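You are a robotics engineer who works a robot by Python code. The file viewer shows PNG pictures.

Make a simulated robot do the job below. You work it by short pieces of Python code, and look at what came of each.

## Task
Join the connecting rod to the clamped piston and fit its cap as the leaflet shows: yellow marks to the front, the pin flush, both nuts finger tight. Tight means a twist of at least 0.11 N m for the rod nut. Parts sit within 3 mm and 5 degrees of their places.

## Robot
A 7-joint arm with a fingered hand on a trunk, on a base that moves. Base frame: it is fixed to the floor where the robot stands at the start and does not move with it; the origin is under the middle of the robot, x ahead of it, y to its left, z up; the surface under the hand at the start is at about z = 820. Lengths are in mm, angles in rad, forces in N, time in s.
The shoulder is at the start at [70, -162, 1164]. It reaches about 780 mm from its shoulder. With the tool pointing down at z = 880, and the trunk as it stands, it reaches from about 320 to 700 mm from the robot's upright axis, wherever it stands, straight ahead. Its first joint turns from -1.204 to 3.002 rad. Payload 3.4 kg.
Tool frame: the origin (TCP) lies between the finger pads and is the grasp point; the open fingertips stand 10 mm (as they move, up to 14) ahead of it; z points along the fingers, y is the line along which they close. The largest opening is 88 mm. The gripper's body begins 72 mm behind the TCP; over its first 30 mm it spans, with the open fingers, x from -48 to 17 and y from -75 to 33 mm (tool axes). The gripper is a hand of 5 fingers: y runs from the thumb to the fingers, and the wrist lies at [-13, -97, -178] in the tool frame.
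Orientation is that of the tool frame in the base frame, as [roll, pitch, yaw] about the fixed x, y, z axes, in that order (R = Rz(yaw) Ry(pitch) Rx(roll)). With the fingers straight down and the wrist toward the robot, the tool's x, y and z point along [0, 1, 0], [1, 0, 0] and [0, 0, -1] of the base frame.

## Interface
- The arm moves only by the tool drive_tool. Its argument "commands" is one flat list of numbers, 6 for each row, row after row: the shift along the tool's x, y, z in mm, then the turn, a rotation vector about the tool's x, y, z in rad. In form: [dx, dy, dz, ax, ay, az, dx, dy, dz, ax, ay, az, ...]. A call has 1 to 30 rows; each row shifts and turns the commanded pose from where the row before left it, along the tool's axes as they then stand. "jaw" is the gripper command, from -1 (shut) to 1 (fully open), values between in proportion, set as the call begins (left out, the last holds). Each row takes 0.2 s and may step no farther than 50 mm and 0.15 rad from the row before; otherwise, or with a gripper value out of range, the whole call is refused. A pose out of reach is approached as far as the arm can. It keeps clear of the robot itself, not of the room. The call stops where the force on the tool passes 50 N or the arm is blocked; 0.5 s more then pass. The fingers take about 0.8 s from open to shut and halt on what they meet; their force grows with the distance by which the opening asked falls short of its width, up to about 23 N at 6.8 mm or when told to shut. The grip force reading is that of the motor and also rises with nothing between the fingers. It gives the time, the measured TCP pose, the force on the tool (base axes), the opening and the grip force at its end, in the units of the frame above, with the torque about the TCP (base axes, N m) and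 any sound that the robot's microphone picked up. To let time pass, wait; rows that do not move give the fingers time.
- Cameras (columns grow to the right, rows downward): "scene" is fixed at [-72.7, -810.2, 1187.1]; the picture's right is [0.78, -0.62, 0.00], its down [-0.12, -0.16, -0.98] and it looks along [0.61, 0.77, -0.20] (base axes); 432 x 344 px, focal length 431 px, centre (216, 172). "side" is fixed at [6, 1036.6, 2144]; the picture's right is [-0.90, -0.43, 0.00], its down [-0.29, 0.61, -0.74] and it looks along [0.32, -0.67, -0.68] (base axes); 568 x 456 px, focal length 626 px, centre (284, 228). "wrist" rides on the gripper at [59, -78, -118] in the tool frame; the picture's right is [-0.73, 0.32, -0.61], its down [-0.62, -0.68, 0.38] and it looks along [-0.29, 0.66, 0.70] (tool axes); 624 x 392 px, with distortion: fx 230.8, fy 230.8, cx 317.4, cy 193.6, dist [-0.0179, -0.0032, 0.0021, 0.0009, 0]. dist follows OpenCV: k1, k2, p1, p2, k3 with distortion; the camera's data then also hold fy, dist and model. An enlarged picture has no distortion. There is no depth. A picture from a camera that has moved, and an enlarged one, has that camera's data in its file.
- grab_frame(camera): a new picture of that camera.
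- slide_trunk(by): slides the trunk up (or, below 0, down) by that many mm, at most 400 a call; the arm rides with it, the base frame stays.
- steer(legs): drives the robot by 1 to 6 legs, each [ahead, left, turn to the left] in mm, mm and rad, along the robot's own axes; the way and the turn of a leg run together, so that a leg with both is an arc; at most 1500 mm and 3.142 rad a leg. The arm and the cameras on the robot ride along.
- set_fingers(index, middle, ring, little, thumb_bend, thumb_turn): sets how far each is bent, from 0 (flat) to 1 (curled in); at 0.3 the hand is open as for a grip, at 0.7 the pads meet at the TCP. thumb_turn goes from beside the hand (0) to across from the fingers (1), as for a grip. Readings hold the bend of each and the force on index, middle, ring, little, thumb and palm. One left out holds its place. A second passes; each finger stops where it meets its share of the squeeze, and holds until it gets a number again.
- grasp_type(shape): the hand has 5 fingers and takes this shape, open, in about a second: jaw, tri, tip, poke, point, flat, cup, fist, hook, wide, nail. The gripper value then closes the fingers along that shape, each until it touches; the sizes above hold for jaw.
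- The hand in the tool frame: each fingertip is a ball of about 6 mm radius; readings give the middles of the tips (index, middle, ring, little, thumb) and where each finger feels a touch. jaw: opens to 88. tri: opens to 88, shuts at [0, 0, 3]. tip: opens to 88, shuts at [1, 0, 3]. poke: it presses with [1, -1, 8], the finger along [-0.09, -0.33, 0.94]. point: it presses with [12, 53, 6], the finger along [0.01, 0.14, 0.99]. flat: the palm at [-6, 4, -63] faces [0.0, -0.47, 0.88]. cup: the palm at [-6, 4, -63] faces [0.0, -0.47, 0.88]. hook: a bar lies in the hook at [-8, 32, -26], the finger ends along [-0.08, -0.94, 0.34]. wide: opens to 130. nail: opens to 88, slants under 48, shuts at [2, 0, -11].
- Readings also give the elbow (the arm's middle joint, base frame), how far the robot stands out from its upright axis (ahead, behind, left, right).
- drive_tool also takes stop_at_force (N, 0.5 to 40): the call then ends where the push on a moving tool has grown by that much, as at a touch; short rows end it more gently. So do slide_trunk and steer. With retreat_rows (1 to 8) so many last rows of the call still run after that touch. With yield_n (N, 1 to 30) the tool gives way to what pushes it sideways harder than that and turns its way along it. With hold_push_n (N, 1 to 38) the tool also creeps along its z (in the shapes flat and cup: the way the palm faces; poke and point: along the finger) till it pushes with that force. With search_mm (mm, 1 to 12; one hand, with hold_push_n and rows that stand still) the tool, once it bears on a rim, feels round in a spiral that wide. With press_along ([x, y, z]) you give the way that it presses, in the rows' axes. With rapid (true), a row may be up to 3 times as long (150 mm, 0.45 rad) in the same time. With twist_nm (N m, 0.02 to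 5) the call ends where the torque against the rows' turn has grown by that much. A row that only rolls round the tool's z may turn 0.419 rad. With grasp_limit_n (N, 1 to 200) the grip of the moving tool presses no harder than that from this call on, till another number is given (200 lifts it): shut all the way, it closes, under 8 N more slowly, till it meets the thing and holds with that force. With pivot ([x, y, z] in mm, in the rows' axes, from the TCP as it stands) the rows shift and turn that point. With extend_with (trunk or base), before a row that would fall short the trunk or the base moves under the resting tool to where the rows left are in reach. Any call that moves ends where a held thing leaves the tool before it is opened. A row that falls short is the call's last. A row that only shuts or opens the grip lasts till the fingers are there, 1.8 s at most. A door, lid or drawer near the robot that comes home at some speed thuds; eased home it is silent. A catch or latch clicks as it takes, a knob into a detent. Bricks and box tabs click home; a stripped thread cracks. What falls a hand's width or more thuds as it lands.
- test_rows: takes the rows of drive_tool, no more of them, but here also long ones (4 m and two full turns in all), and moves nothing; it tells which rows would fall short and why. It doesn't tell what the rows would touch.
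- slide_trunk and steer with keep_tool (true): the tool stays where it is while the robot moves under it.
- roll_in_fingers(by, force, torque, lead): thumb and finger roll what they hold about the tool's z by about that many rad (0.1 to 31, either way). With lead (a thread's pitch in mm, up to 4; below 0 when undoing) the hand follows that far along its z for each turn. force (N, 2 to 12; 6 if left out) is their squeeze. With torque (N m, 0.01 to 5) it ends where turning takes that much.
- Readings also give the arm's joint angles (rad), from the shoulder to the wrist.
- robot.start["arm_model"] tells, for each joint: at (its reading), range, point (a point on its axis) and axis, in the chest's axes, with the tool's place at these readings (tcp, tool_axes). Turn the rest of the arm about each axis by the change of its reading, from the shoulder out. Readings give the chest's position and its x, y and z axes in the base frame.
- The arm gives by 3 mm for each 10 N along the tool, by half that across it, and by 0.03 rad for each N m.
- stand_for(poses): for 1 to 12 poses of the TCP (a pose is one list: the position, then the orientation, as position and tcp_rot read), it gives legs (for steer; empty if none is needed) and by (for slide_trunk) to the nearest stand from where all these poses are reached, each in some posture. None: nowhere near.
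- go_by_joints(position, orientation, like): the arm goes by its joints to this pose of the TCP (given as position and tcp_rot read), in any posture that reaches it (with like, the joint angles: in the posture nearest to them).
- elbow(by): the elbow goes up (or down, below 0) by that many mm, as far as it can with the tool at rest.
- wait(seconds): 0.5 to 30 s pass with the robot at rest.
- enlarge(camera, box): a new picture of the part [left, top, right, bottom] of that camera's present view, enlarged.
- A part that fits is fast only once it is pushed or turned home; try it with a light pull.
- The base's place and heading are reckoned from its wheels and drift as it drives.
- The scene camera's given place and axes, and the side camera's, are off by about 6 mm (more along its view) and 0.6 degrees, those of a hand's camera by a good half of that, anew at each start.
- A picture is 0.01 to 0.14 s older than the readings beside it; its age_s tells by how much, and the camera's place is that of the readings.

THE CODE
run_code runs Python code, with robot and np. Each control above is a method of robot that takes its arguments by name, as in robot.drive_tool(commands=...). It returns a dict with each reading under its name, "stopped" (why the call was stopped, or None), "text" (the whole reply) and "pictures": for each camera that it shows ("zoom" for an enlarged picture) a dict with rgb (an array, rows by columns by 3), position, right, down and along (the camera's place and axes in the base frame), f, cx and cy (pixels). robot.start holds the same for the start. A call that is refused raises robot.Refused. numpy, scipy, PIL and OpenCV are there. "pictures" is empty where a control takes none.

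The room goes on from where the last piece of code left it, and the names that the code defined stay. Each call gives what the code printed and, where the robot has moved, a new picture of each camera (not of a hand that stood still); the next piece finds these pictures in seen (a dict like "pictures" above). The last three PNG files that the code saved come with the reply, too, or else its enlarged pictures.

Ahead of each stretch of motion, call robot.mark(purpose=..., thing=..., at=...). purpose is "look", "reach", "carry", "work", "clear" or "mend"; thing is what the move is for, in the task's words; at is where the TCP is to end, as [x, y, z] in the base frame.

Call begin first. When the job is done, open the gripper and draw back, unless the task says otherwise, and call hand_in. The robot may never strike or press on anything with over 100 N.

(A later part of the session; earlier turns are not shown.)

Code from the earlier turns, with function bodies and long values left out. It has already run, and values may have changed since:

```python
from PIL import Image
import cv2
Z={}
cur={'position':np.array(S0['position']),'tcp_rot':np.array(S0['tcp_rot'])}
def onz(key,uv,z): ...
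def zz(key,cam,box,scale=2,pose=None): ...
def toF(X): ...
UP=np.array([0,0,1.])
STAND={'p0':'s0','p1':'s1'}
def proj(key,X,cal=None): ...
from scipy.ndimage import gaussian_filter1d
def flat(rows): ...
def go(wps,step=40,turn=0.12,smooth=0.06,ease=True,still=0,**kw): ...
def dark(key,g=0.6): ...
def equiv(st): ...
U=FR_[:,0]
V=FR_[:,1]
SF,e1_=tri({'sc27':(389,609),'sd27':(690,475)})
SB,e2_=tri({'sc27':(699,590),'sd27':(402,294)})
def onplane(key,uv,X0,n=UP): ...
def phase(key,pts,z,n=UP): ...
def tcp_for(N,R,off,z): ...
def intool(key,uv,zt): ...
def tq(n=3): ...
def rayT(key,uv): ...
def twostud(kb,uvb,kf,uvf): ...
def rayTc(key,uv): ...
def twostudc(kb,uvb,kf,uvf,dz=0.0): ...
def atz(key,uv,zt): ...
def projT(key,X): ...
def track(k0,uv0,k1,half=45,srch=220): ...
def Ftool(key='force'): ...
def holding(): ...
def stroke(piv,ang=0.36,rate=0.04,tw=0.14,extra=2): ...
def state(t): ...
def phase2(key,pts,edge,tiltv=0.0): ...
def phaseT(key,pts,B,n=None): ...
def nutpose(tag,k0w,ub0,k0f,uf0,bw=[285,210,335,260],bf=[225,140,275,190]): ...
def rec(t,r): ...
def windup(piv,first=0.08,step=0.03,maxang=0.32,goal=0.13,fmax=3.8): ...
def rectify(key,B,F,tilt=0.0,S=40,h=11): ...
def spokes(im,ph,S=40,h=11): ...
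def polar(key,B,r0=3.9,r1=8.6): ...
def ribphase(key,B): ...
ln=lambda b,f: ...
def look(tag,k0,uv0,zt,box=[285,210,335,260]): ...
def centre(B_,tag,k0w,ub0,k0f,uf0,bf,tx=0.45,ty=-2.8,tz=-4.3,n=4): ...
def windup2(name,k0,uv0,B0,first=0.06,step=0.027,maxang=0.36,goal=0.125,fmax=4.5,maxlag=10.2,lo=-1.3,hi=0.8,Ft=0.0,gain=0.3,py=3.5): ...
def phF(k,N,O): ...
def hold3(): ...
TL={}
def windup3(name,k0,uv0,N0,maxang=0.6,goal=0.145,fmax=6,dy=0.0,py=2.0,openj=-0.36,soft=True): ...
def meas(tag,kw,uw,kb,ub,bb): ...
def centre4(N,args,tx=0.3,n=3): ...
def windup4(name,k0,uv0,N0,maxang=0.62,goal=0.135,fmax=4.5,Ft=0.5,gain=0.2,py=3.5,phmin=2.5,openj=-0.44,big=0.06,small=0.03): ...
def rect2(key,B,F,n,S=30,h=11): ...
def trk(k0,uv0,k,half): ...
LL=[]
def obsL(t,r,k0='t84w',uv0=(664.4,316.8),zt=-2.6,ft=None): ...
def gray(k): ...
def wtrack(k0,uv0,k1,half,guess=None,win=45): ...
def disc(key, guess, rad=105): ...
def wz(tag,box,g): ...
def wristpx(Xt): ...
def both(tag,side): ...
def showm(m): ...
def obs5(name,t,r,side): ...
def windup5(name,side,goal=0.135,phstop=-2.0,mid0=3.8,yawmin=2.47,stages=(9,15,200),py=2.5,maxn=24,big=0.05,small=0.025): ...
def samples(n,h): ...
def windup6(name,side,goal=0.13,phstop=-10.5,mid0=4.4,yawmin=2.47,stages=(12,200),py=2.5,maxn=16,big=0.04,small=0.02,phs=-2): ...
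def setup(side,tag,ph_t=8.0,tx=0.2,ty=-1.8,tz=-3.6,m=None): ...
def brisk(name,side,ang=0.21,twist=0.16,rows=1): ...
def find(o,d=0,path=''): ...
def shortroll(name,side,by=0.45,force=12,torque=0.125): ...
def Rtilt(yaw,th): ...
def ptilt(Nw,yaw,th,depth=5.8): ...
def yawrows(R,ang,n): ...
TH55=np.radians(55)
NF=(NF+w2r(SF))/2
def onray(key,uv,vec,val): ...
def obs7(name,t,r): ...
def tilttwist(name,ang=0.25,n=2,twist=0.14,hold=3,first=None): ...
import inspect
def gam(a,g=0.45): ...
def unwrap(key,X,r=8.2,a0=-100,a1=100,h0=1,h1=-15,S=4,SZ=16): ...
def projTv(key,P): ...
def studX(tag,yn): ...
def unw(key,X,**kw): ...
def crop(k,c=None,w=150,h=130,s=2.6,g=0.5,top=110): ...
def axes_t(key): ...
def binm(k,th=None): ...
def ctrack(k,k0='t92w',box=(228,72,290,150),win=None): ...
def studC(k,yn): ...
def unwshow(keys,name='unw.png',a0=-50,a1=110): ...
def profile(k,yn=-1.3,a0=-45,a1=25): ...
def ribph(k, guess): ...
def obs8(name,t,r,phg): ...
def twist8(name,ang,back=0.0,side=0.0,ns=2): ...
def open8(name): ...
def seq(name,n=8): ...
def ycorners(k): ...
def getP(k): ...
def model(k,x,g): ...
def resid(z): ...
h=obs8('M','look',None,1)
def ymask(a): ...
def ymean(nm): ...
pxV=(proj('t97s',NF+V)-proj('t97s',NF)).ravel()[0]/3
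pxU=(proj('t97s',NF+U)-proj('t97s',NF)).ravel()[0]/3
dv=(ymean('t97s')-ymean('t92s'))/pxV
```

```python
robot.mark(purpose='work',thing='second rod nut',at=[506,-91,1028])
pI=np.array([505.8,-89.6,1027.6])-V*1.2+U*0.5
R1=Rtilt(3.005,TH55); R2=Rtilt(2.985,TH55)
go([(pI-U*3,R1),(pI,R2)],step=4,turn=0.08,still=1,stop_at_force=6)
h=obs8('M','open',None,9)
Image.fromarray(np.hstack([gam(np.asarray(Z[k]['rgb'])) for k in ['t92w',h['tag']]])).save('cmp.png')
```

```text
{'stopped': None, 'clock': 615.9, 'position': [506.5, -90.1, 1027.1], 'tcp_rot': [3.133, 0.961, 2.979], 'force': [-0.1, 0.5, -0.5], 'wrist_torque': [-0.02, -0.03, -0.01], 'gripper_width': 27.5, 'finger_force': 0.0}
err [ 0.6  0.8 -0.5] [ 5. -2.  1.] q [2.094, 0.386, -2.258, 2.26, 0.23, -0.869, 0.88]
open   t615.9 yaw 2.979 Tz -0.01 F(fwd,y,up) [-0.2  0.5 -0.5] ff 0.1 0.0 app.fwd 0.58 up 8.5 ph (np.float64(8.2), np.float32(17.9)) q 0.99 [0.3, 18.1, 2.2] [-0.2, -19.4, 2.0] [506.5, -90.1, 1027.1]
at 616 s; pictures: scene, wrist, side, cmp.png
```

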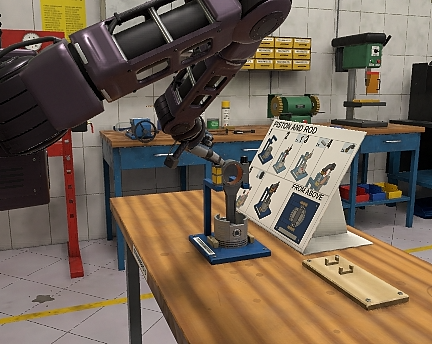

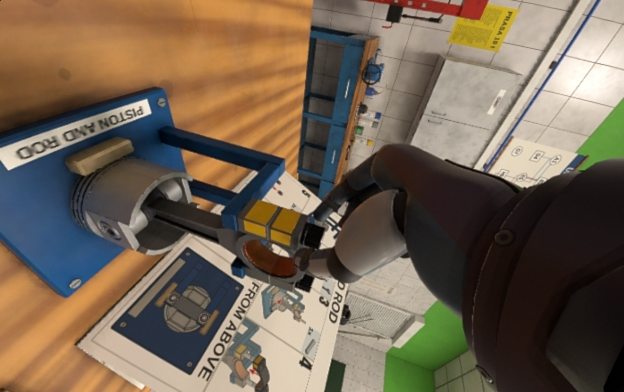

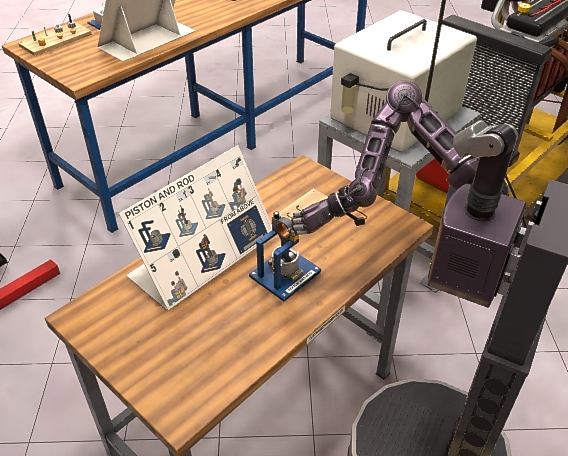

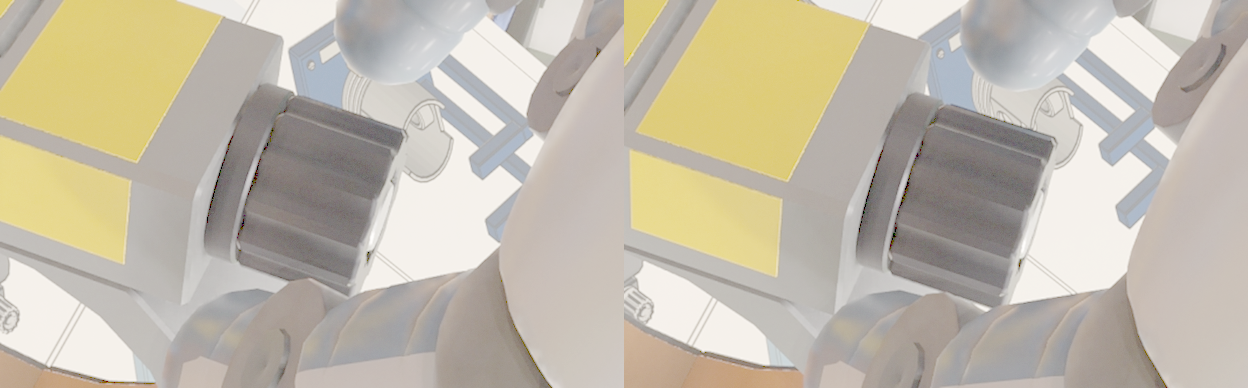

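```python
f_,l_,u_=axes_t(h['tag'])
h=obs8('M','open',robot.drive_tool(commands=flat(np.array([np.r_[u_*2.2+f_*0.3,0,0,0],np.zeros(6)])),stop_at_force=6),8.5)
Image.fromarray(np.hstack([gam(np.asarray(Z[k]['rgb'])) for k in ['t92w',h['tag']]])).save('cmp.png')
```

```text
open   t616.5 yaw 2.979 Tz  0.00 F(fwd,y,up) [-0.3  0.3  0.4] ff 0.0 0.0 app.fwd -0.61 up 5.9 ph (np.float64(8.1), np.float32(18.7)) q 0.99 [0.3, 18.1, 2.2] [-0.2, -19.4, 2.0] [506.4, -91.2, 1029.0]
at 617 s; pictures: scene, wrist, side, cmp.png
```

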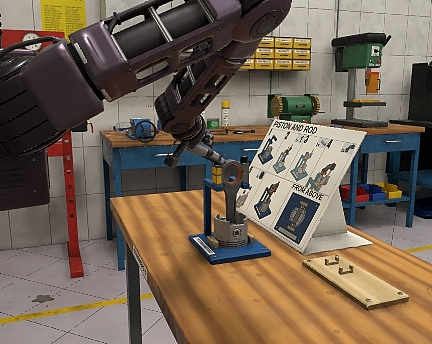

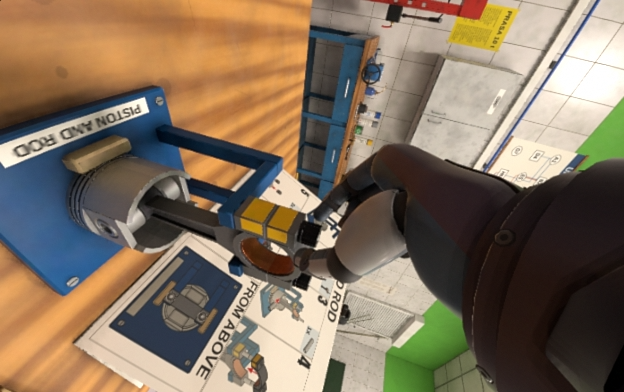

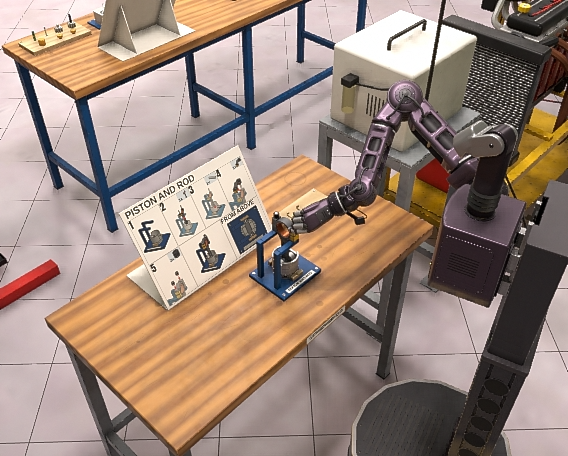

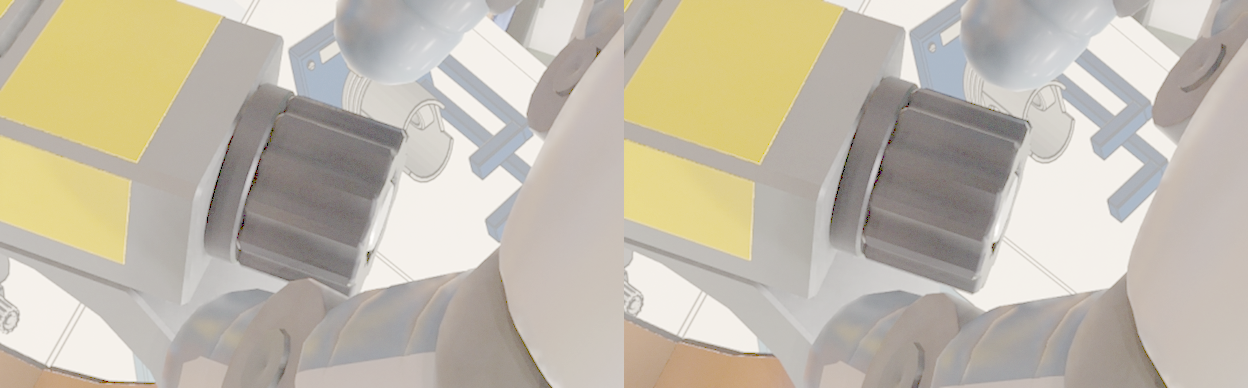

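```python
h=obs8('M','g7',robot.drive_tool(commands=[0]*18,jaw=-1,grasp_limit_n=7),8)
Image.fromarray(np.vstack([np.hstack([gam(np.asarray(Z[k]['rgb'])) for k in ks_]) for ks_ in [['I_0',h['tag']],['J_0','K_1']]])).save('cmp.png')
```

```text
g7     t618.5 yaw 2.979 Tz  0.00 F(fwd,y,up) [ 1.2 -0.  -0.7] ff 5.5 5.4 app.fwd -0.71 up 6.0 ph (np.float64(7.9), np.float32(16.8)) q 0.98 [1.0, 10.2, 3.1] [0.5, -14.2, 1.6] [506.7, -91.1, 1028.8]
at 618 s; pictures: scene, wrist, side, cmp.png
```

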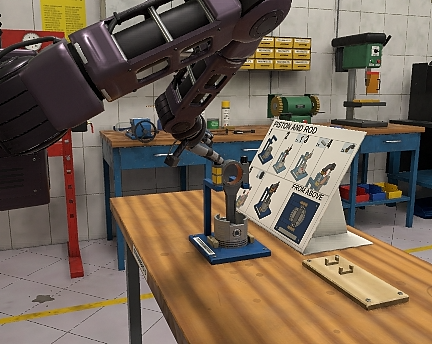

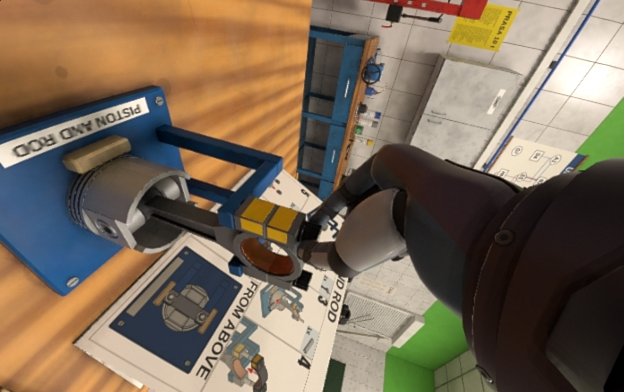

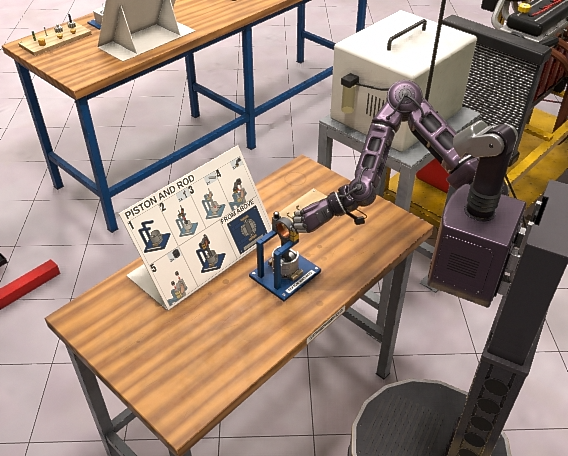

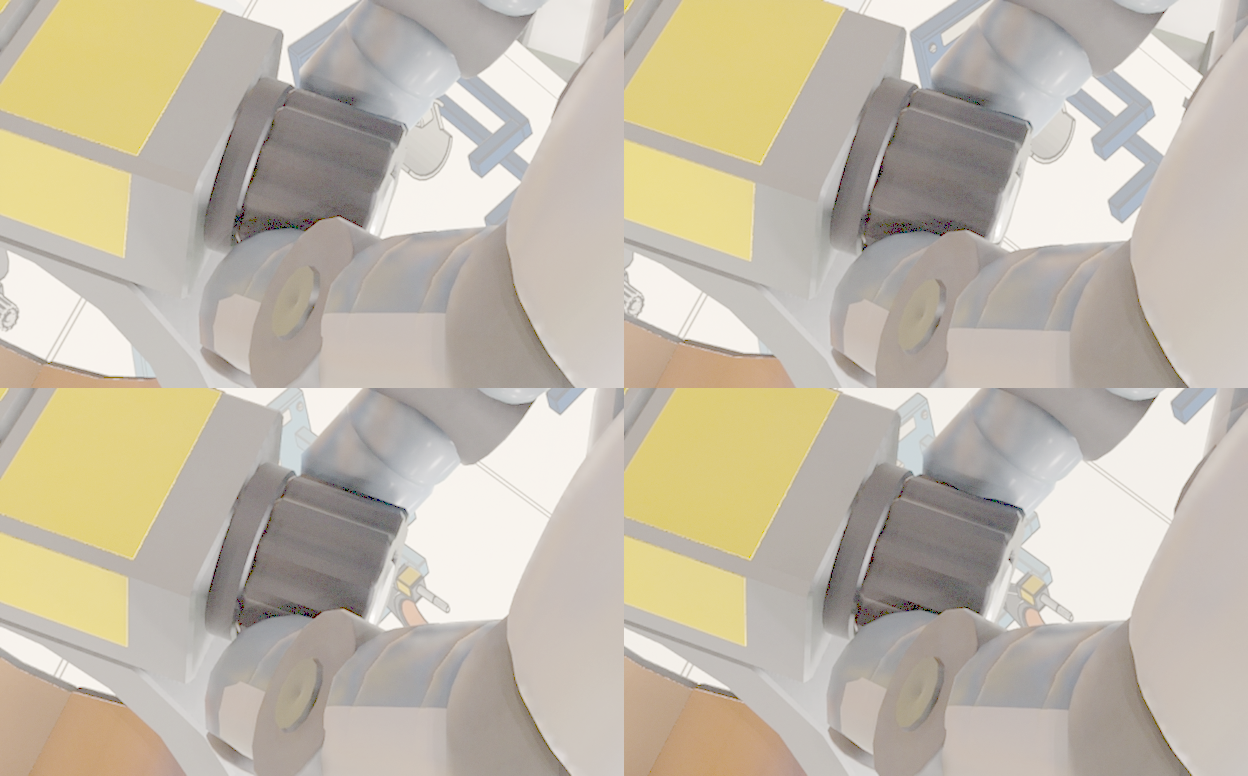

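```python
def stroke8(name,ang=0.24,goal=0.135,extra=0.03,nextra=2,ns=3):
    H=TL[name]; f0=H[-1]['fwd']; res=[]
    h=obs8(name,'g200',robot.drive_tool(commands=[0]*18,jaw=-1,grasp_limit_n=200),H[-1]['ph'])
    ok=lambda h: min(h['ff'])>15 and abs(h['F'][0])<3.2 and -2.0<h['fwd']-f0<1.4
    if not(ok(h) and abs(h['fwd']-f0)<1.1): open8(name); return res
    a=ang
    for j in range(nextra+1):
        f_,l_,u_=axes_t(h['tag']); piv=h['X']-u_*h['up']; n=int(np.ceil(a/0.149))
        back=np.clip(0.12*h['F'][0],-0.3,0.3) if j else 0
        rows=np.array([np.r_[-f_*back/n,-u_*a/n]]*n)
        h=obs8(name,'twist',robot.drive_tool(commands=flat(rows),pivot=[float(x) for x in piv],twist_nm=0.3),h['ph']-np.degrees(a)*0.75); tz=[h['Tz']]
        for i in range(ns):
            if not ok(h): break
            if i>=1 and np.mean(tz)<0.095 and j<nextra: break
            h=obs8(name,'hold',robot.wait(seconds=0.5),h['ph']); tz.append(h['Tz'])
        res.append(tz); print('   mean %.3f of %d'%(np.mean(tz),len(tz)))
        if not ok(h) or np.mean(tz)>=goal or h['ph']<-6: break
        a=extra
    open8(name); return res
print(stroke8('M')); seq('M',12)
```

```text
g200   t619.3 yaw 2.979 Tz  0.01 F(fwd,y,up) [ 0.2 -0.4 -0.5] ff 20.0 20.3 app.fwd -0.87 up 5.9 ph (np.float64(7.9), np.float32(16.9)) q 0.99 [0.7, 9.2, 3.2] [-0.2, -13.1, 1.9] [506.5, -91.2, 1028.9] 
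twist  t620.2 yaw 2.745 Tz -0.01 F(fwd,y,up) [-2.4  0.3  1.4] ff 19.4 19.0 app.fwd 2.84 up 6.0 ph (np.float64(-4.3), np.float32(5.6)) q 0.95 [0.7, 9.2, 3.2] [0.2, -11.3, 1.8] [504.3, -91.0, 1027.9] 
   mean -0.010 of 1
opened t621.8 yaw 2.742 Tz -0.01 F(fwd,y,up) [-0.8 -0.2  0.3] ff 0.0 0.1 app.fwd -0.35 up 5.9 ph (np.float64(-3.9), np.float32(9.1)) q 0.96 [0.8, 19.0, 2.3] [-0.6, -20.4, 2.0] [505.9, -91.4, 1028.5] 
[[-0.01]]
at 622 s; pictures: scene, wrist, side, seq.png
```

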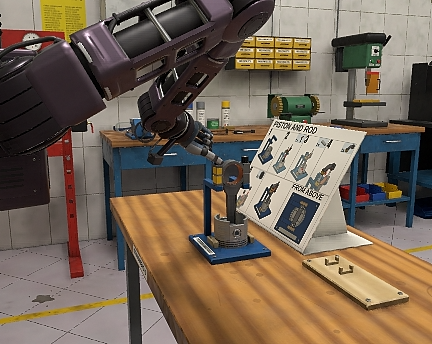

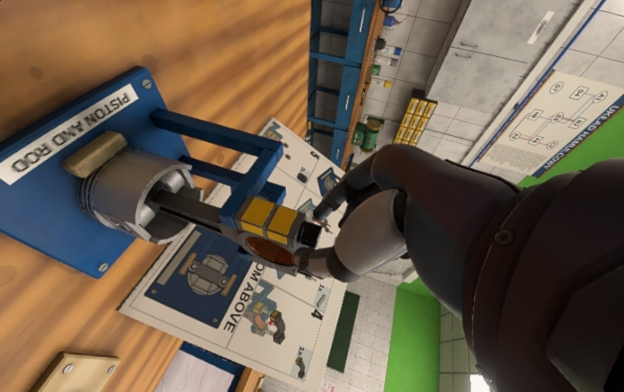

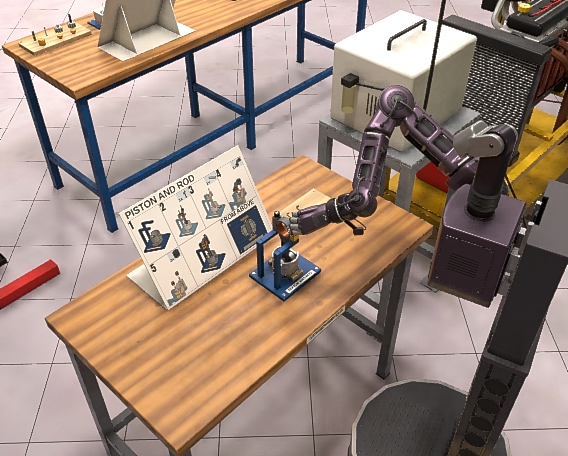

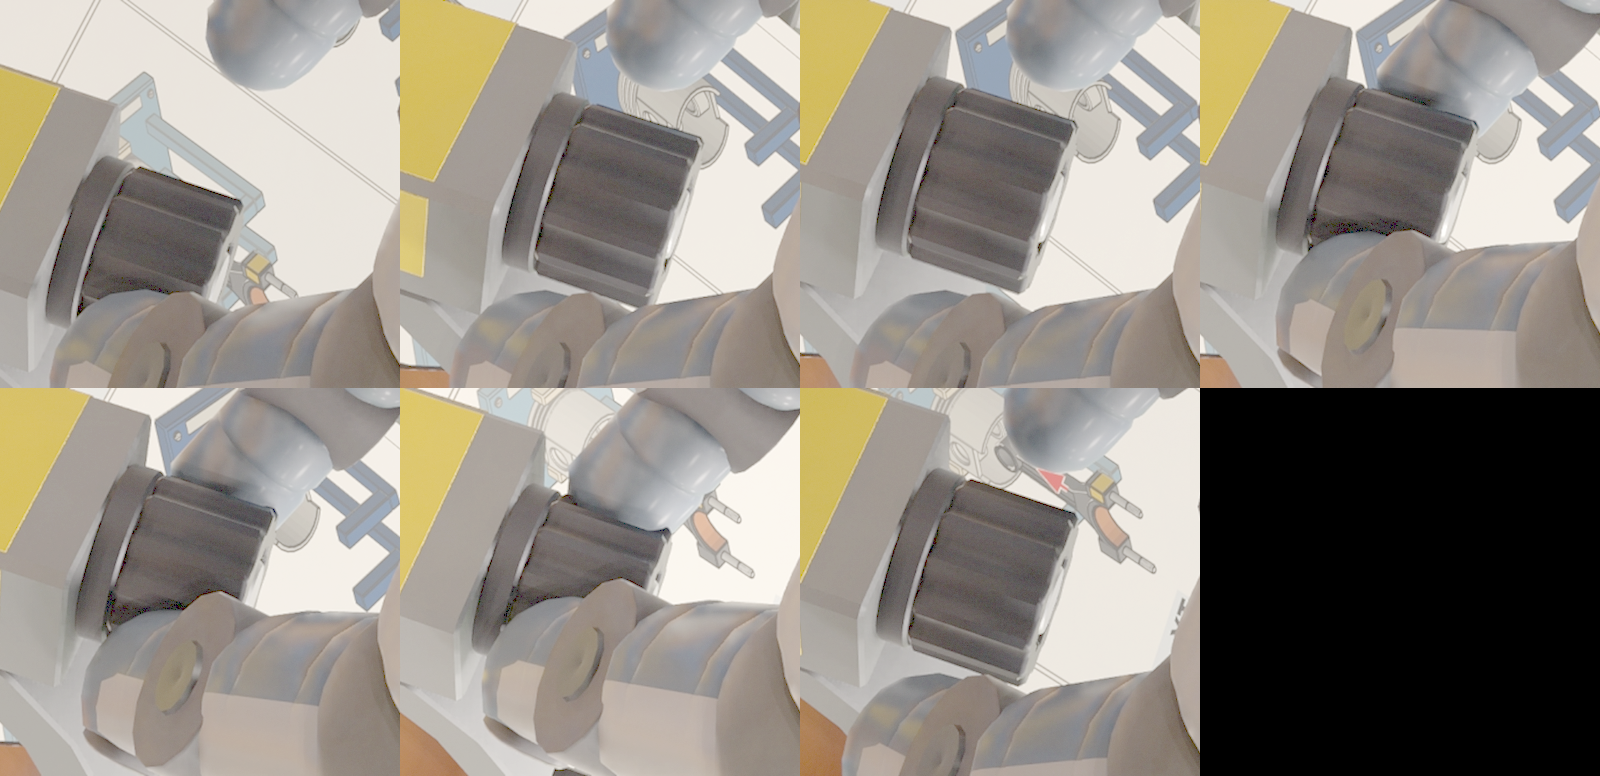

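```python
h=TL['M'][-1]; f_,l_,u_=axes_t(h['tag'])
print(cur['joint angles']); print([j['range'] for j in robot.start['arm_model']['joints']] if 'joints' in robot.start['arm_model'] else robot.start['arm_model'])
for a in [(0.23,-0.52),(0.23,-0.6),(0.75,-0.52)]:
    rows=np.array([np.r_[0,0,0,u_*a[0]]]+[np.r_[0,0,0,u_*a[1]/4]]*4)
    print(a,robot.test_rows(commands=flat(rows))['text'])
```

```text
[2.091, 0.253, -2.201, 2.248, 0.428, -1.147, 0.958]
{'at': [2.44608, 1.27479, -1.93732, 1.92684, -1.5598, 1.41058, -2.50315], 'range': [[-1.15192, 2.96706], [-0.40143, 2.56563], [-2.56563, 2.56563], [0.03491, 2.51327], [-2.86234, 2.86234], [-1.41372, 1.41372], [-3.00197, 3.00197]], 'point': [[69.7, -92.5, 0.2], [69.7, -159.0, 0.4], [87.0, -247.6, 21.3], [151.6, -446.6, 83.3], [225.9, -420.2, 122.9], [355.3, -315.5, 184.7], [388.4, -315.7, 140.8]], 'axis': [[0.0, -1.0, 0.0022], [0.7679, -0.0014, -0.6406], [0.1869, -0.956, 0.2262], [-0.4973, 0.1065, 0.861], [0.729, 0.5895, 0.3481], [-0.4759, 0.8019, -0.3613], [0.602, -0.0025, -0.7985]], 'slides': [False, False, False, False, False, False, False], 'tcp': [452.2, -303.5, 6.8], 'tool_axes': [[-0.0001, 1.0, -0.0032], [1.0, 0.0001, 0.0002], [0.0002, -0.0032, -1.0]]}
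(0.23, -0.52) every row is in reach
fingertips at the last pose, as now bent (base frame): [[519.0, -77.0, 1026.0], [481.0, -75.0, 1057.0], [482.0, -79.0, 1072.0], [482.0, -80.0, 1084.0], [494.0, -107.0, 1027.0]]
(0.23, -0.6) every row is in reach
fingertips at the last pose, as now bent (base frame): [[520.0, -78.0, 1026.0], [483.0, -73.0, 1057.0], [483.0, -77.0, 1072.0], [483.0, -78.0, 1084.0], [493.0, -106.0, 1027.0]]
(0.75, -0.52) every row is in reach
fingertips at the last pose, as now bent (base frame): [[511.0, -72.0, 1026.0], [476.0, -89.0, 1057.0], [479.0, -92.0, 1072.0], [480.0, -93.0, 1084.0], [504.0, -111.0, 1027.0]]
at 622 s; pictures: scene, wrist, side
```

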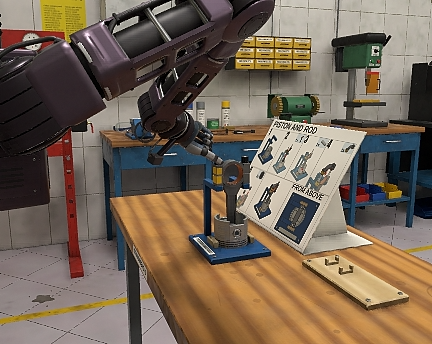

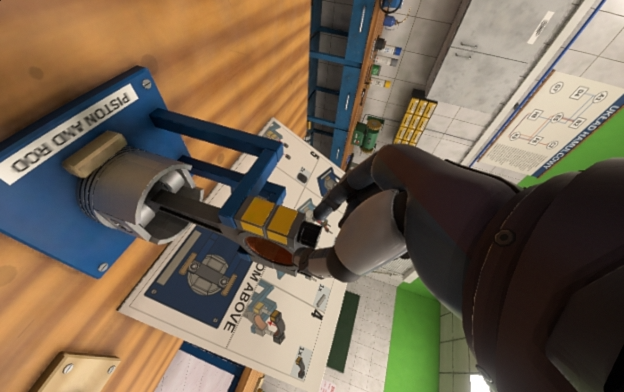

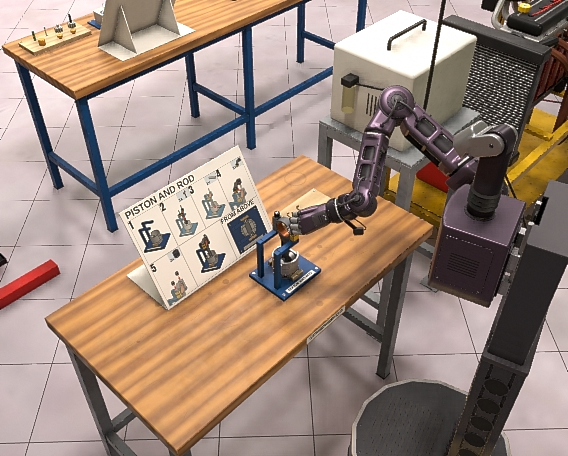

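```python
robot.mark(purpose='work',thing='second rod nut',at=[506,-91,1028])
h=TL['M'][-1]; f_,l_,u_=axes_t(h['tag']); piv=h['X']-u_*h['up']
TL['N']=[]
r=robot.drive_tool(commands=flat(np.array([np.r_[f_*0.5-u_*0.4,u_*0.24]])),pivot=[float(x) for x in piv],rapid=True,twist_nm=0.05)
print(r['text'][:300])
h=obs8('N','open',r,9)
Image.fromarray(np.hstack([gam(np.asarray(Z[k]['rgb'])) for k in ['M_2',h['tag']]])).save('cmp.png')
```

```text
clock: 622.6
position: [506.5, -86.6, 1027.6]
tcp_rot: [3.14, 0.966, 2.798]
force: [-0.5, -0.2, 0.2]
wrist_torque: [-0.04, 0.01, 0.02]
gripper_width: 28.1
finger_force: 0.1
shape: tip
bend: [0.58, 0.93, 0.95, 0.97, 0.57, 1.0]
finger forces: [0.1, 0.1, 0.0, 0.1, 0.0, 0.0]
fingertips: [[0.8, 19.0, 2.3
open   t622.6 yaw 2.798 Tz  0.02 F(fwd,y,up) [-0.4 -0.4  0.2] ff 0.1 0.0 app.fwd 5.45 up 5.5 ph (np.float64(13.1), np.float32(1.0)) q 0.96 [0.8, 19.0, 2.3] [-0.6, -20.4, 2.0] [506.5, -86.6, 1027.6] stopped in row 1: the torque grew by the amount asked; the commanded pose is now the measured one
at 623 s; pictures: scene, wrist, side, cmp.png
```

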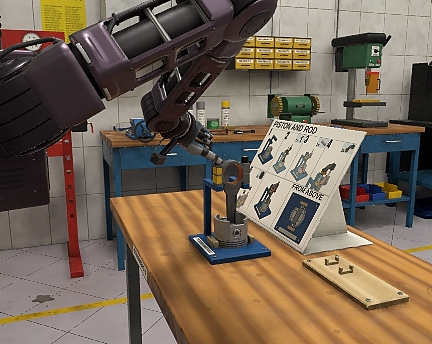

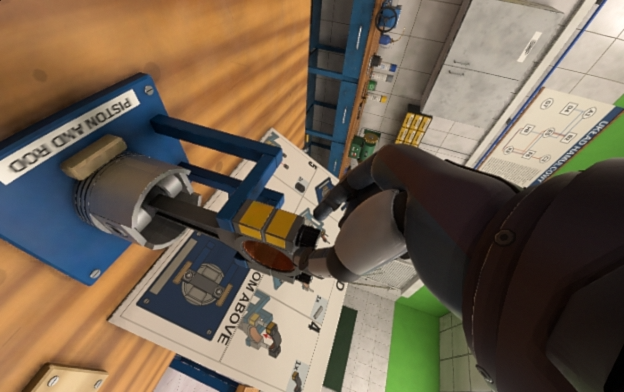

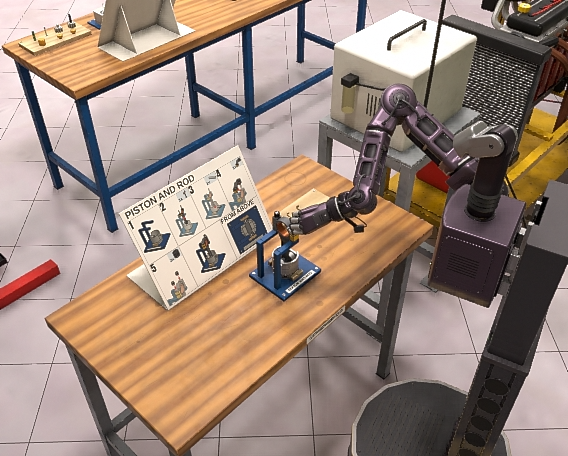

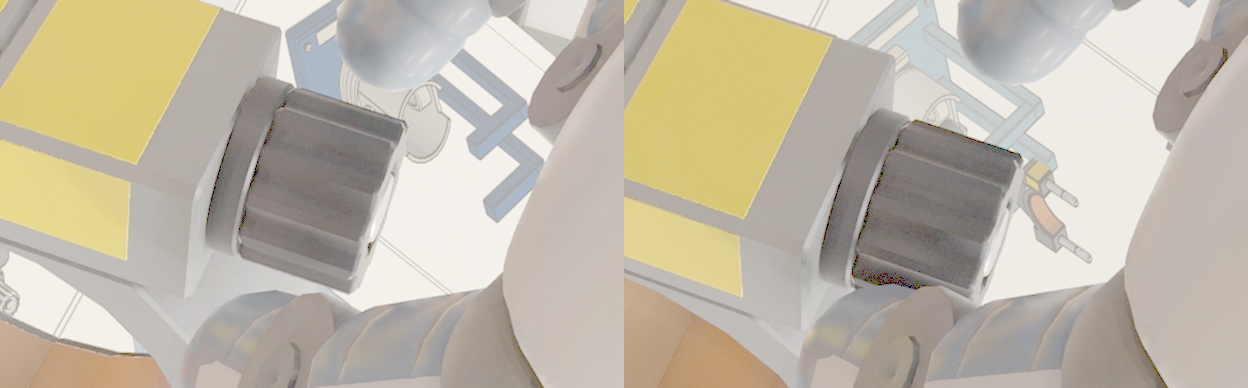

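```python
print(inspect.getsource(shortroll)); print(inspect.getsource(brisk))
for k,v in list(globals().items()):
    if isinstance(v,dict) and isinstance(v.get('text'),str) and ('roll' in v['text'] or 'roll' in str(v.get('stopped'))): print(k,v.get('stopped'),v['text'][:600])
print([m for m in dir(robot) if not m.startswith('__')])
for h in LL: print(h['t'],h['tag'],h['cur']['clock'],'yaw %.3f'%h['yaw'],'Tz',h['Tz'],'ph',h['ph'],'F',np.round(h['F'],1),'T',np.round(h['T'],1),'I',np.round(h['I'],1),h['cur']['finger forces'],h['cur']['stopped'])
STAND['p98']='s2'
zz('b98s','scene',[205,140,262,195],3,'p98'); zz('t98d','side',[268,199,290,219],2,'p98'); dark('t98d',0.5)
```

```text
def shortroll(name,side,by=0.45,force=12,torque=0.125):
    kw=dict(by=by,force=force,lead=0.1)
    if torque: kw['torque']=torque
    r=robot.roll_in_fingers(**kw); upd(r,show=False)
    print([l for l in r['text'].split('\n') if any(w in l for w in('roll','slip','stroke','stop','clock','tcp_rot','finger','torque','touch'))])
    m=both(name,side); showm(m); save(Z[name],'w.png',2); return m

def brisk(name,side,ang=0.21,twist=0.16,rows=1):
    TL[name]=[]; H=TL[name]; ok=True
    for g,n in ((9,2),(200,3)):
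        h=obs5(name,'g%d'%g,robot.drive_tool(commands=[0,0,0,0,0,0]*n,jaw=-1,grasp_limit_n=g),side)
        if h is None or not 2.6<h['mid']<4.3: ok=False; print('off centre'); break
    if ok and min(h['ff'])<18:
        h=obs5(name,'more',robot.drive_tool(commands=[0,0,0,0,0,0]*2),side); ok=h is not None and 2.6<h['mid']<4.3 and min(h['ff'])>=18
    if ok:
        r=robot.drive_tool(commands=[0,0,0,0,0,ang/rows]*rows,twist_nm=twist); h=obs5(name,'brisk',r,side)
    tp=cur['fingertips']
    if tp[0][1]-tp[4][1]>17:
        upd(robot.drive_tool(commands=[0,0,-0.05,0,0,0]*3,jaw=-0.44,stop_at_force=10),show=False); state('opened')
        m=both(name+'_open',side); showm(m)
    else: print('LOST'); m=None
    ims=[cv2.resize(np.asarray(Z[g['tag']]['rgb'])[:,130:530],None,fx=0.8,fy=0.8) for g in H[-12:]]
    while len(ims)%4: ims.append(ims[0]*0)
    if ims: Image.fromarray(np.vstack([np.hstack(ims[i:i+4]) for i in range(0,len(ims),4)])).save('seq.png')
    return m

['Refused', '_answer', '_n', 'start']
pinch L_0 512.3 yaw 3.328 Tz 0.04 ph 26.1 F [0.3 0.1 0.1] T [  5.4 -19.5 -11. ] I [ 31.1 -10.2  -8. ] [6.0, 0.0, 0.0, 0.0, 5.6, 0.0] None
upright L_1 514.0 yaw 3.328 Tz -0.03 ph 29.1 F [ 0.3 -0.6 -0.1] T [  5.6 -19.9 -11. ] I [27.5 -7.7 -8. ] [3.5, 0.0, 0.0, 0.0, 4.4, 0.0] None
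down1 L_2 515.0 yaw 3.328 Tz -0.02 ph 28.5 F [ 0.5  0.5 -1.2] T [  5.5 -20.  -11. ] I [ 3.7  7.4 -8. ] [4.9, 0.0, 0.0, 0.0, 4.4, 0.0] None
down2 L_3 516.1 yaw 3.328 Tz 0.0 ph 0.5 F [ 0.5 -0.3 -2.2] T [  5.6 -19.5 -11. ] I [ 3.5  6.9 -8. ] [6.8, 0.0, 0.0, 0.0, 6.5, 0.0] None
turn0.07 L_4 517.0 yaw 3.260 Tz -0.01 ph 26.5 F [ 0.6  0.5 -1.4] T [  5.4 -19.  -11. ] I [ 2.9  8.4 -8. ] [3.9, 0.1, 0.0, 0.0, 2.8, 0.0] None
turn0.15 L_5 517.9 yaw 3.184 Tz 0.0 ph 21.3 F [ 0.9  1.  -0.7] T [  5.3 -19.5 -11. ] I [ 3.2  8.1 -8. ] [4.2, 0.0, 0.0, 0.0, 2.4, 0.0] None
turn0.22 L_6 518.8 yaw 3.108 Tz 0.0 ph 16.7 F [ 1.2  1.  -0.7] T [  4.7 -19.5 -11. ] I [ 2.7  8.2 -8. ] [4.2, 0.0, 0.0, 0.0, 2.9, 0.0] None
at 623 s; pictures: b98s.png, t98d.png
```

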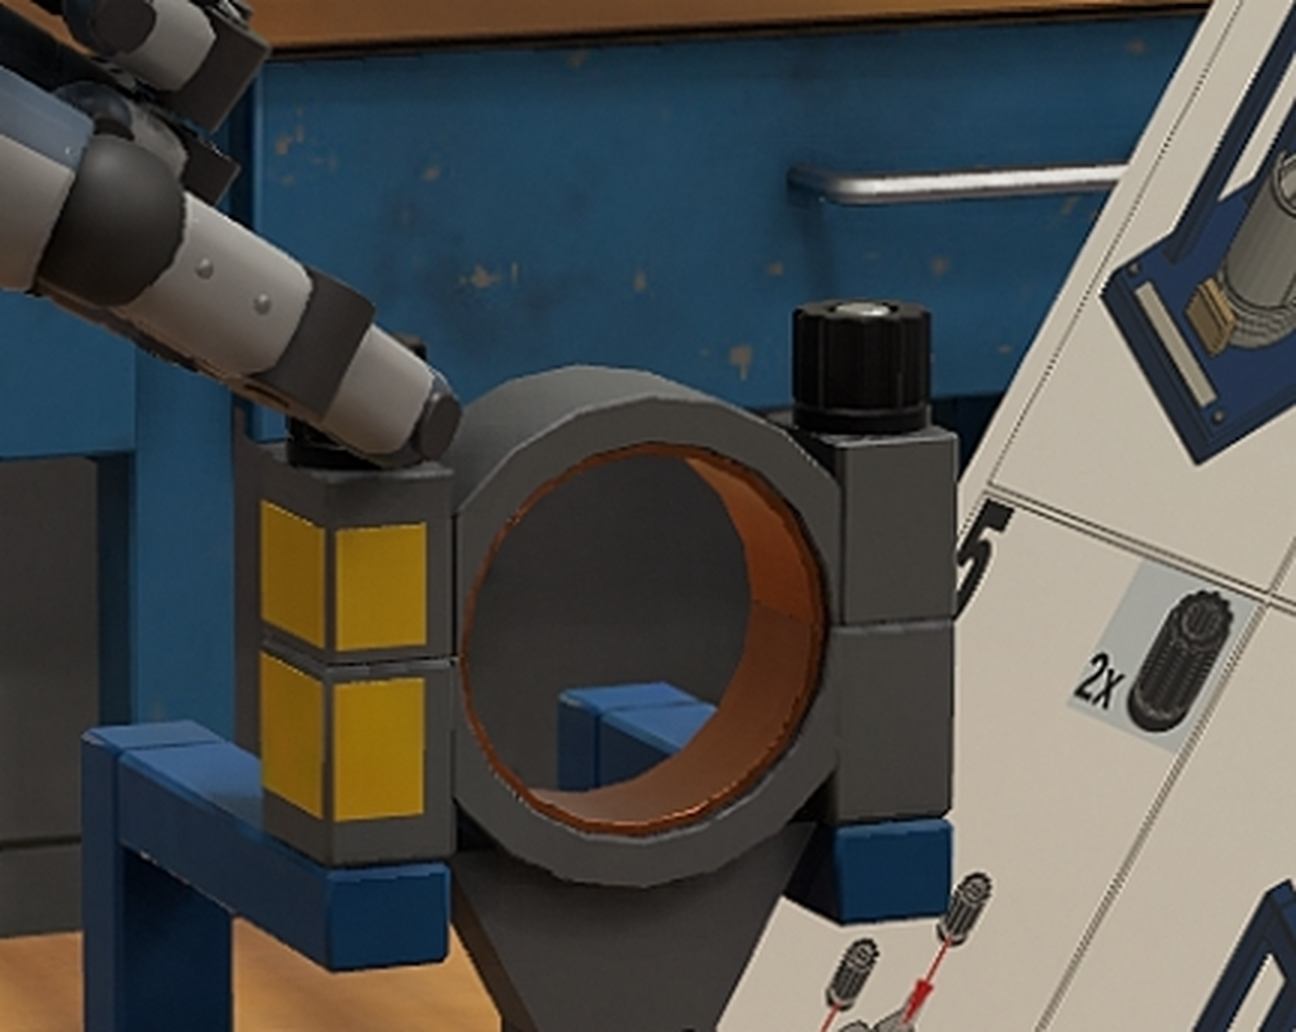

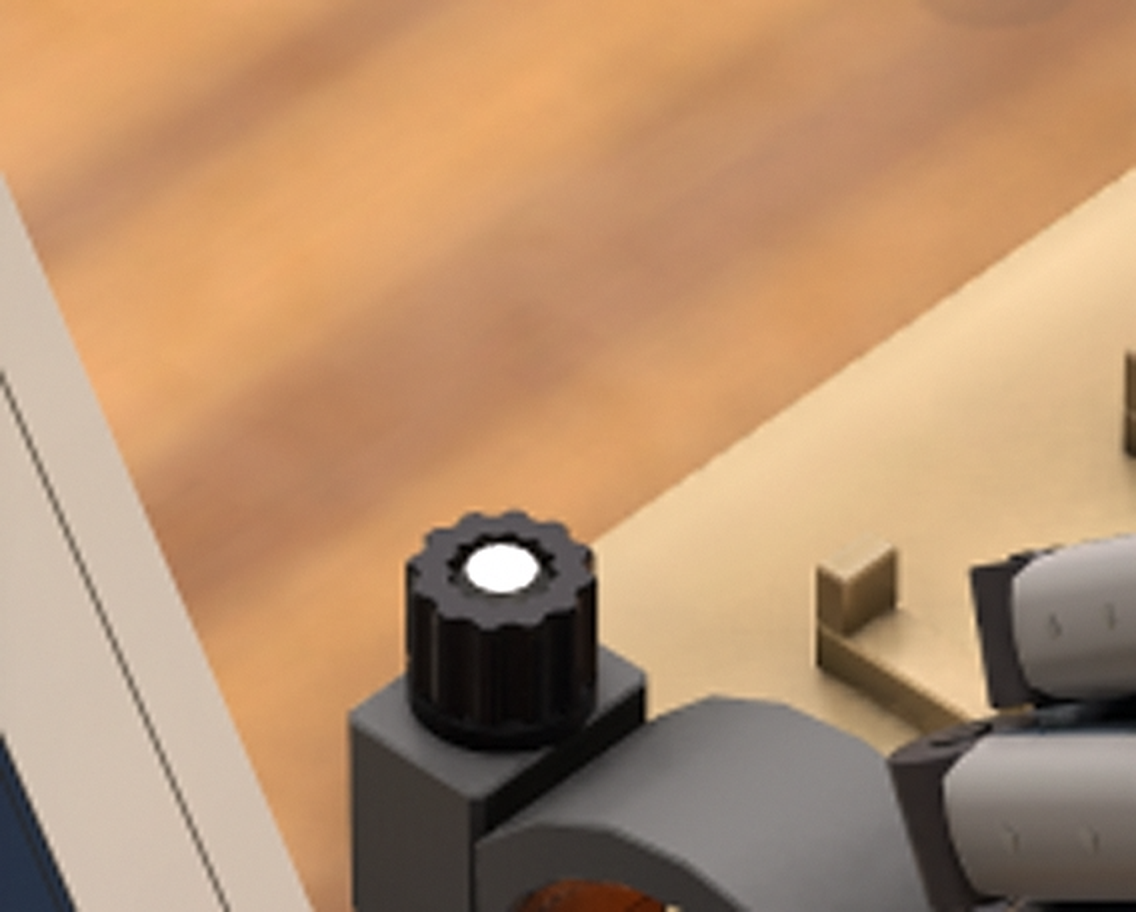

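```python
ks=[k for k in Z if isinstance(Z[k],dict) and Z[k].get('cam')=='side']; ks=ks[ks.index('n31d'):]
def finddisc(k,S):
    p=Z[k]; sc=p['scale']; uv=proj(k,S).ravel()/sc; a=np.asarray(p['rgb']).astype(float); pxmm=p['f']/1700
    if not(0<uv[0]<a.shape[1] and 0<uv[1]<a.shape[0]): return None
    m=(a.min(2)>200).astype(np.uint8); n,lab,st,ce=cv2.connectedComponentsWithStats(m); best=None
    for i in range(1,n):
        ar=st[i,4]/pxmm**2; d=np.linalg.norm(ce[i]-uv)/pxmm
        if 9<ar<35 and d<11 and (best is None or d<best[0]): best=(d,ce[i],ar)
    if best is None: return None
    return onz(k,(best[1]+0.5)*sc,1032.5)
def rectS(k,C,h=14,S=9):
    g=np.arange(-h,h,1/S); X,Y=np.meshgrid(g,-g); P=C+X[...,None]*U+Y[...,None]*V+UP*0.2
    uv=proj(k,P.reshape(-1,3)).reshape(X.shape+(2,))/Z[k]['scale']-0.5
    return cv2.remap(np.asarray(Z[k]['rgb']).astype(np.uint8),uv[...,0].astype(np.float32),uv[...,1].astype(np.float32),cv2.INTER_CUBIC)
def phS(k,C):
    a=np.radians(np.arange(0,360,0.5)); rr=np.linspace(3.8,8.8,40); A,R_=np.meshgrid(a,rr)
    P=C+(R_*np.cos(A))[...,None]*U+(R_*np.sin(A))[...,None]*V+UP*0.2
    uv=proj(k,P.reshape(-1,3)).reshape(A.shape+(2,))/Z[k]['scale']-0.5
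    g=np.asarray(Z[k]['rgb']).astype(np.float32).mean(2); im=cv2.remap(g,uv[...,0].astype(np.float32),uv[...,1].astype(np.float32),cv2.INTER_CUBIC)
    top=np.median(im[(rr>5.5)&(rr<6.6)]); m=np.clip(np.abs(im-top),0,25); sig=-m[(rr>7.2)&(rr<8.5)].mean(0); sig-=gaussian_filter1d(sig,30,mode='wrap')
    z=(sig*np.exp(12j*a)).mean(); return np.degrees(np.angle(z)/12)%30,abs(z)
for k in ks:
    B_=finddisc(k,SB); F_=finddisc(k,SF); s='%-6s f%5.0f'%(k,Z[k]['f'])
    yaw=None
    if B_ is not None and F_ is not None: d=B_-F_; yaw=np.degrees(np.arctan2(d@V,d@U)); s+=' yaw %5.1f'%yaw
    else: s+='          '
    for nm,C in(('B',B_),('F',F_)):
        if C is not None:
            ph,am=phS(k,C); s+=' | %s uv %s ph %5.1f a %.1f'%(nm,toF(C)[:2].round(1),ph,am)+(' rel %5.1f'%((ph-yaw)%30) if yaw is not None else '')
    print(s)
```

```text
n31d   f10023          
n32d   f10023          
n33d   f10023          
n34d   f10023          
n35d   f10023          
Traceback (most recent call last):
  File "code220", line 23, in <module>
    B_=finddisc(k,SB); F_=finddisc(k,SF); s='%-6s f%5.0f'%(k,Z[k]['f'])
  File "code220", line 10, in finddisc
    return onz(k,(best[1]+0.5)*sc,1032.5)
  File "code9", line 32, in onz
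    def onz(key,uv,z): return onplane(key,uv,[0,0,1],z)
                              ~~~~~~~^^^^^^^^^^^^^^^^^^
  File "code96", line 2, in onplane
    C,d=ray(key,uv); t=((X0-C)@n)/(d@n); return C+t*d
                        ~~~~~~^~
ValueError: matmul: Input operand 1 does not have enough dimensions (has 0, gufunc core with signature (n?,k),(k,m?)->(n?,m?) requires 1)
at 623 s; pictures: none, as the robot has not moved
```

```python
def onz(key,uv,z): return onplane(key,uv,np.array([0,0,z],float),UP)
SD={}
for k in ks:
    B_=finddisc(k,SB); F_=finddisc(k,SF); s='%-6s f%5.0f'%(k,Z[k]['f'])
    yaw=None; SD[k]=(B_,F_)
    if B_ is not None and F_ is not None: d=B_-F_; yaw=np.degrees(np.arctan2(d@V,d@U)); s+=' yaw %5.1f'%yaw
    else: s+='          '
    for nm,C in(('B',B_),('F',F_)):
        if C is not None:
            ph,am=phS(k,C); s+=' | %s uv %s ph %5.1f a %.1f'%(nm,toF(C)[:2].round(1),ph,am)+(' rel %5.1f'%((ph-yaw)%30) if yaw is not None else '')
    print(s)
```

```text
n31d   f10023          
n32d   f10023          
n33d   f10023          
n34d   f10023          
n35d   f10023          
n36d   f10023           | B uv [36.5 -5.9] ph  22.4 a 1.5
n37d   f10023           | B uv [36.8 -6.2] ph  14.1 a 1.4
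n38d   f10023           | B uv [37.  -6.3] ph   3.6 a 0.5
n39d   f10023           | B uv [36.9 -6.3] ph   5.0 a 1.3
n40d   f10023          
m2     f 3361           | F uv [-27.9 -13.7] ph  23.2 a 0.5
m5     f 5194 yaw  -0.2 | B uv [ 37.  -14.2] ph   2.4 a 0.9 rel   2.7 | F uv [-27.  -13.9] ph  20.6 a 0.3 rel  20.8
m8     f 7935          
n42d   f10023           | B uv [ 37.3 -14.1] ph   6.7 a 1.1
n43d   f 5194           | B uv [36.7 -6.9] ph  10.4 a 1.3
n43d2  f10023           | B uv [36.7 -6.9] ph  10.2 a 1.4
n44d   f 5194           | B uv [36.5 -5.4] ph  11.0 a 1.2
n45d   f10023          
m11    f 5194           | B uv [36.  -1.2] ph  25.2 a 0.1
n47d   f10023           | B uv [36.8 -0.3] ph   7.5 a 1.5
n49d   f 5194           | B uv [37.1 -1.1] ph   7.7 a 1.0
n50d   f 5194           | B uv [37.5 -4.8] ph   7.3 a 1.7
n51d   f 5194 yaw  -1.8 | B uv [ 36.2 -14. ] ph  27.6 a 0.4 rel  29.5 | F uv [-27.4 -12. ] ph  18.0 a 0.4 rel  19.9
n53d   f 5194           | B uv [36.7 -5.7] ph   7.4 a 0.3
n57d   f 5194           | F uv [-27.1 -13.3] ph  20.3 a 0.4
n58d   f 5194           | B uv [36.8 -7.9] ph   6.5 a 1.2
n59d   f 5194 yaw   1.2 | B uv [ 38.2 -11.2] ph   7.8 a 0.7 rel   6.5 | F uv [-25.5 -12.6] ph  22.6 a 0.6 rel  21.4
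n60d   f 5194 yaw   0.5 | B uv [37.2 -6.5] ph   7.3 a 0.9 rel   6.8 | F uv [-27.3  -7. ] ph  26.1 a 0.2 rel  25.6
t66d   f 7935          
o66d   f 1680           | B uv [36.7 -5.5] ph   2.6 a 0.9
t67d   f 9522          
t68d   f10023          
t70d   f10023          
t71d   f10023           | B uv [36.3 -5.5] ph   1.2 a 0.6
t72d   f10023           | B uv [36.3 -5.5] ph   1.2 a 0.6
t73d   f10023           | B uv [36.3 -5.2] ph   0.4 a 0.4
t74d   f10023           | B uv [36.2 -5.3] ph  28.1 a 0.9
t75d   f10023 yaw  -0.2 | B uv [36.2 -5.7] ph   2.1 a 0.8 rel   2.3 | F uv [-27.7  -5.5] ph   6.2 a 1.6 rel   6.3
t76d   f 5713 yaw  -0.1 | B uv [36.5 -5.6] ph   4.2 a 1.3 rel   4.3 | F uv [-27.6  -5.5] ph   5.7 a 1.6 rel   5.8
t77d   f10023          
t78d   f 6348 yaw  -1.1 | B uv [37.1  1.6] ph   3.6 a 1.9 rel   4.8 | F uv [-26.8   2.9] ph   6.2 a 0.8 rel   7.3
t79d   f 6348           | B uv [37.3  0.8] ph   4.1 a 1.9
t83d   f 6348           | F uv [-26.8 -14.1] ph   2.5 a 1.1
t86d   f 5194          
t90d   f 5194          
t91d   f10023           | B uv [36.5 -6.1] ph   3.0 a 1.1
b93d   f 5194           | B uv [36.9 -7.9] ph   1.6 a 1.4
b94d   f 5194           | B uv [36.7 -6.7] ph   2.1 a 1.4
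b95d   f 5194           | B uv [38.2 -6.2] ph   4.4 a 1.4
b96d   f 5194           | B uv [36.8 -3.4] ph   6.5 a 1.4
t98d   f10023           | B uv [37.4 -6.1] ph   4.4 a 1.7
at 623 s; pictures: none, as the robot has not moved
```

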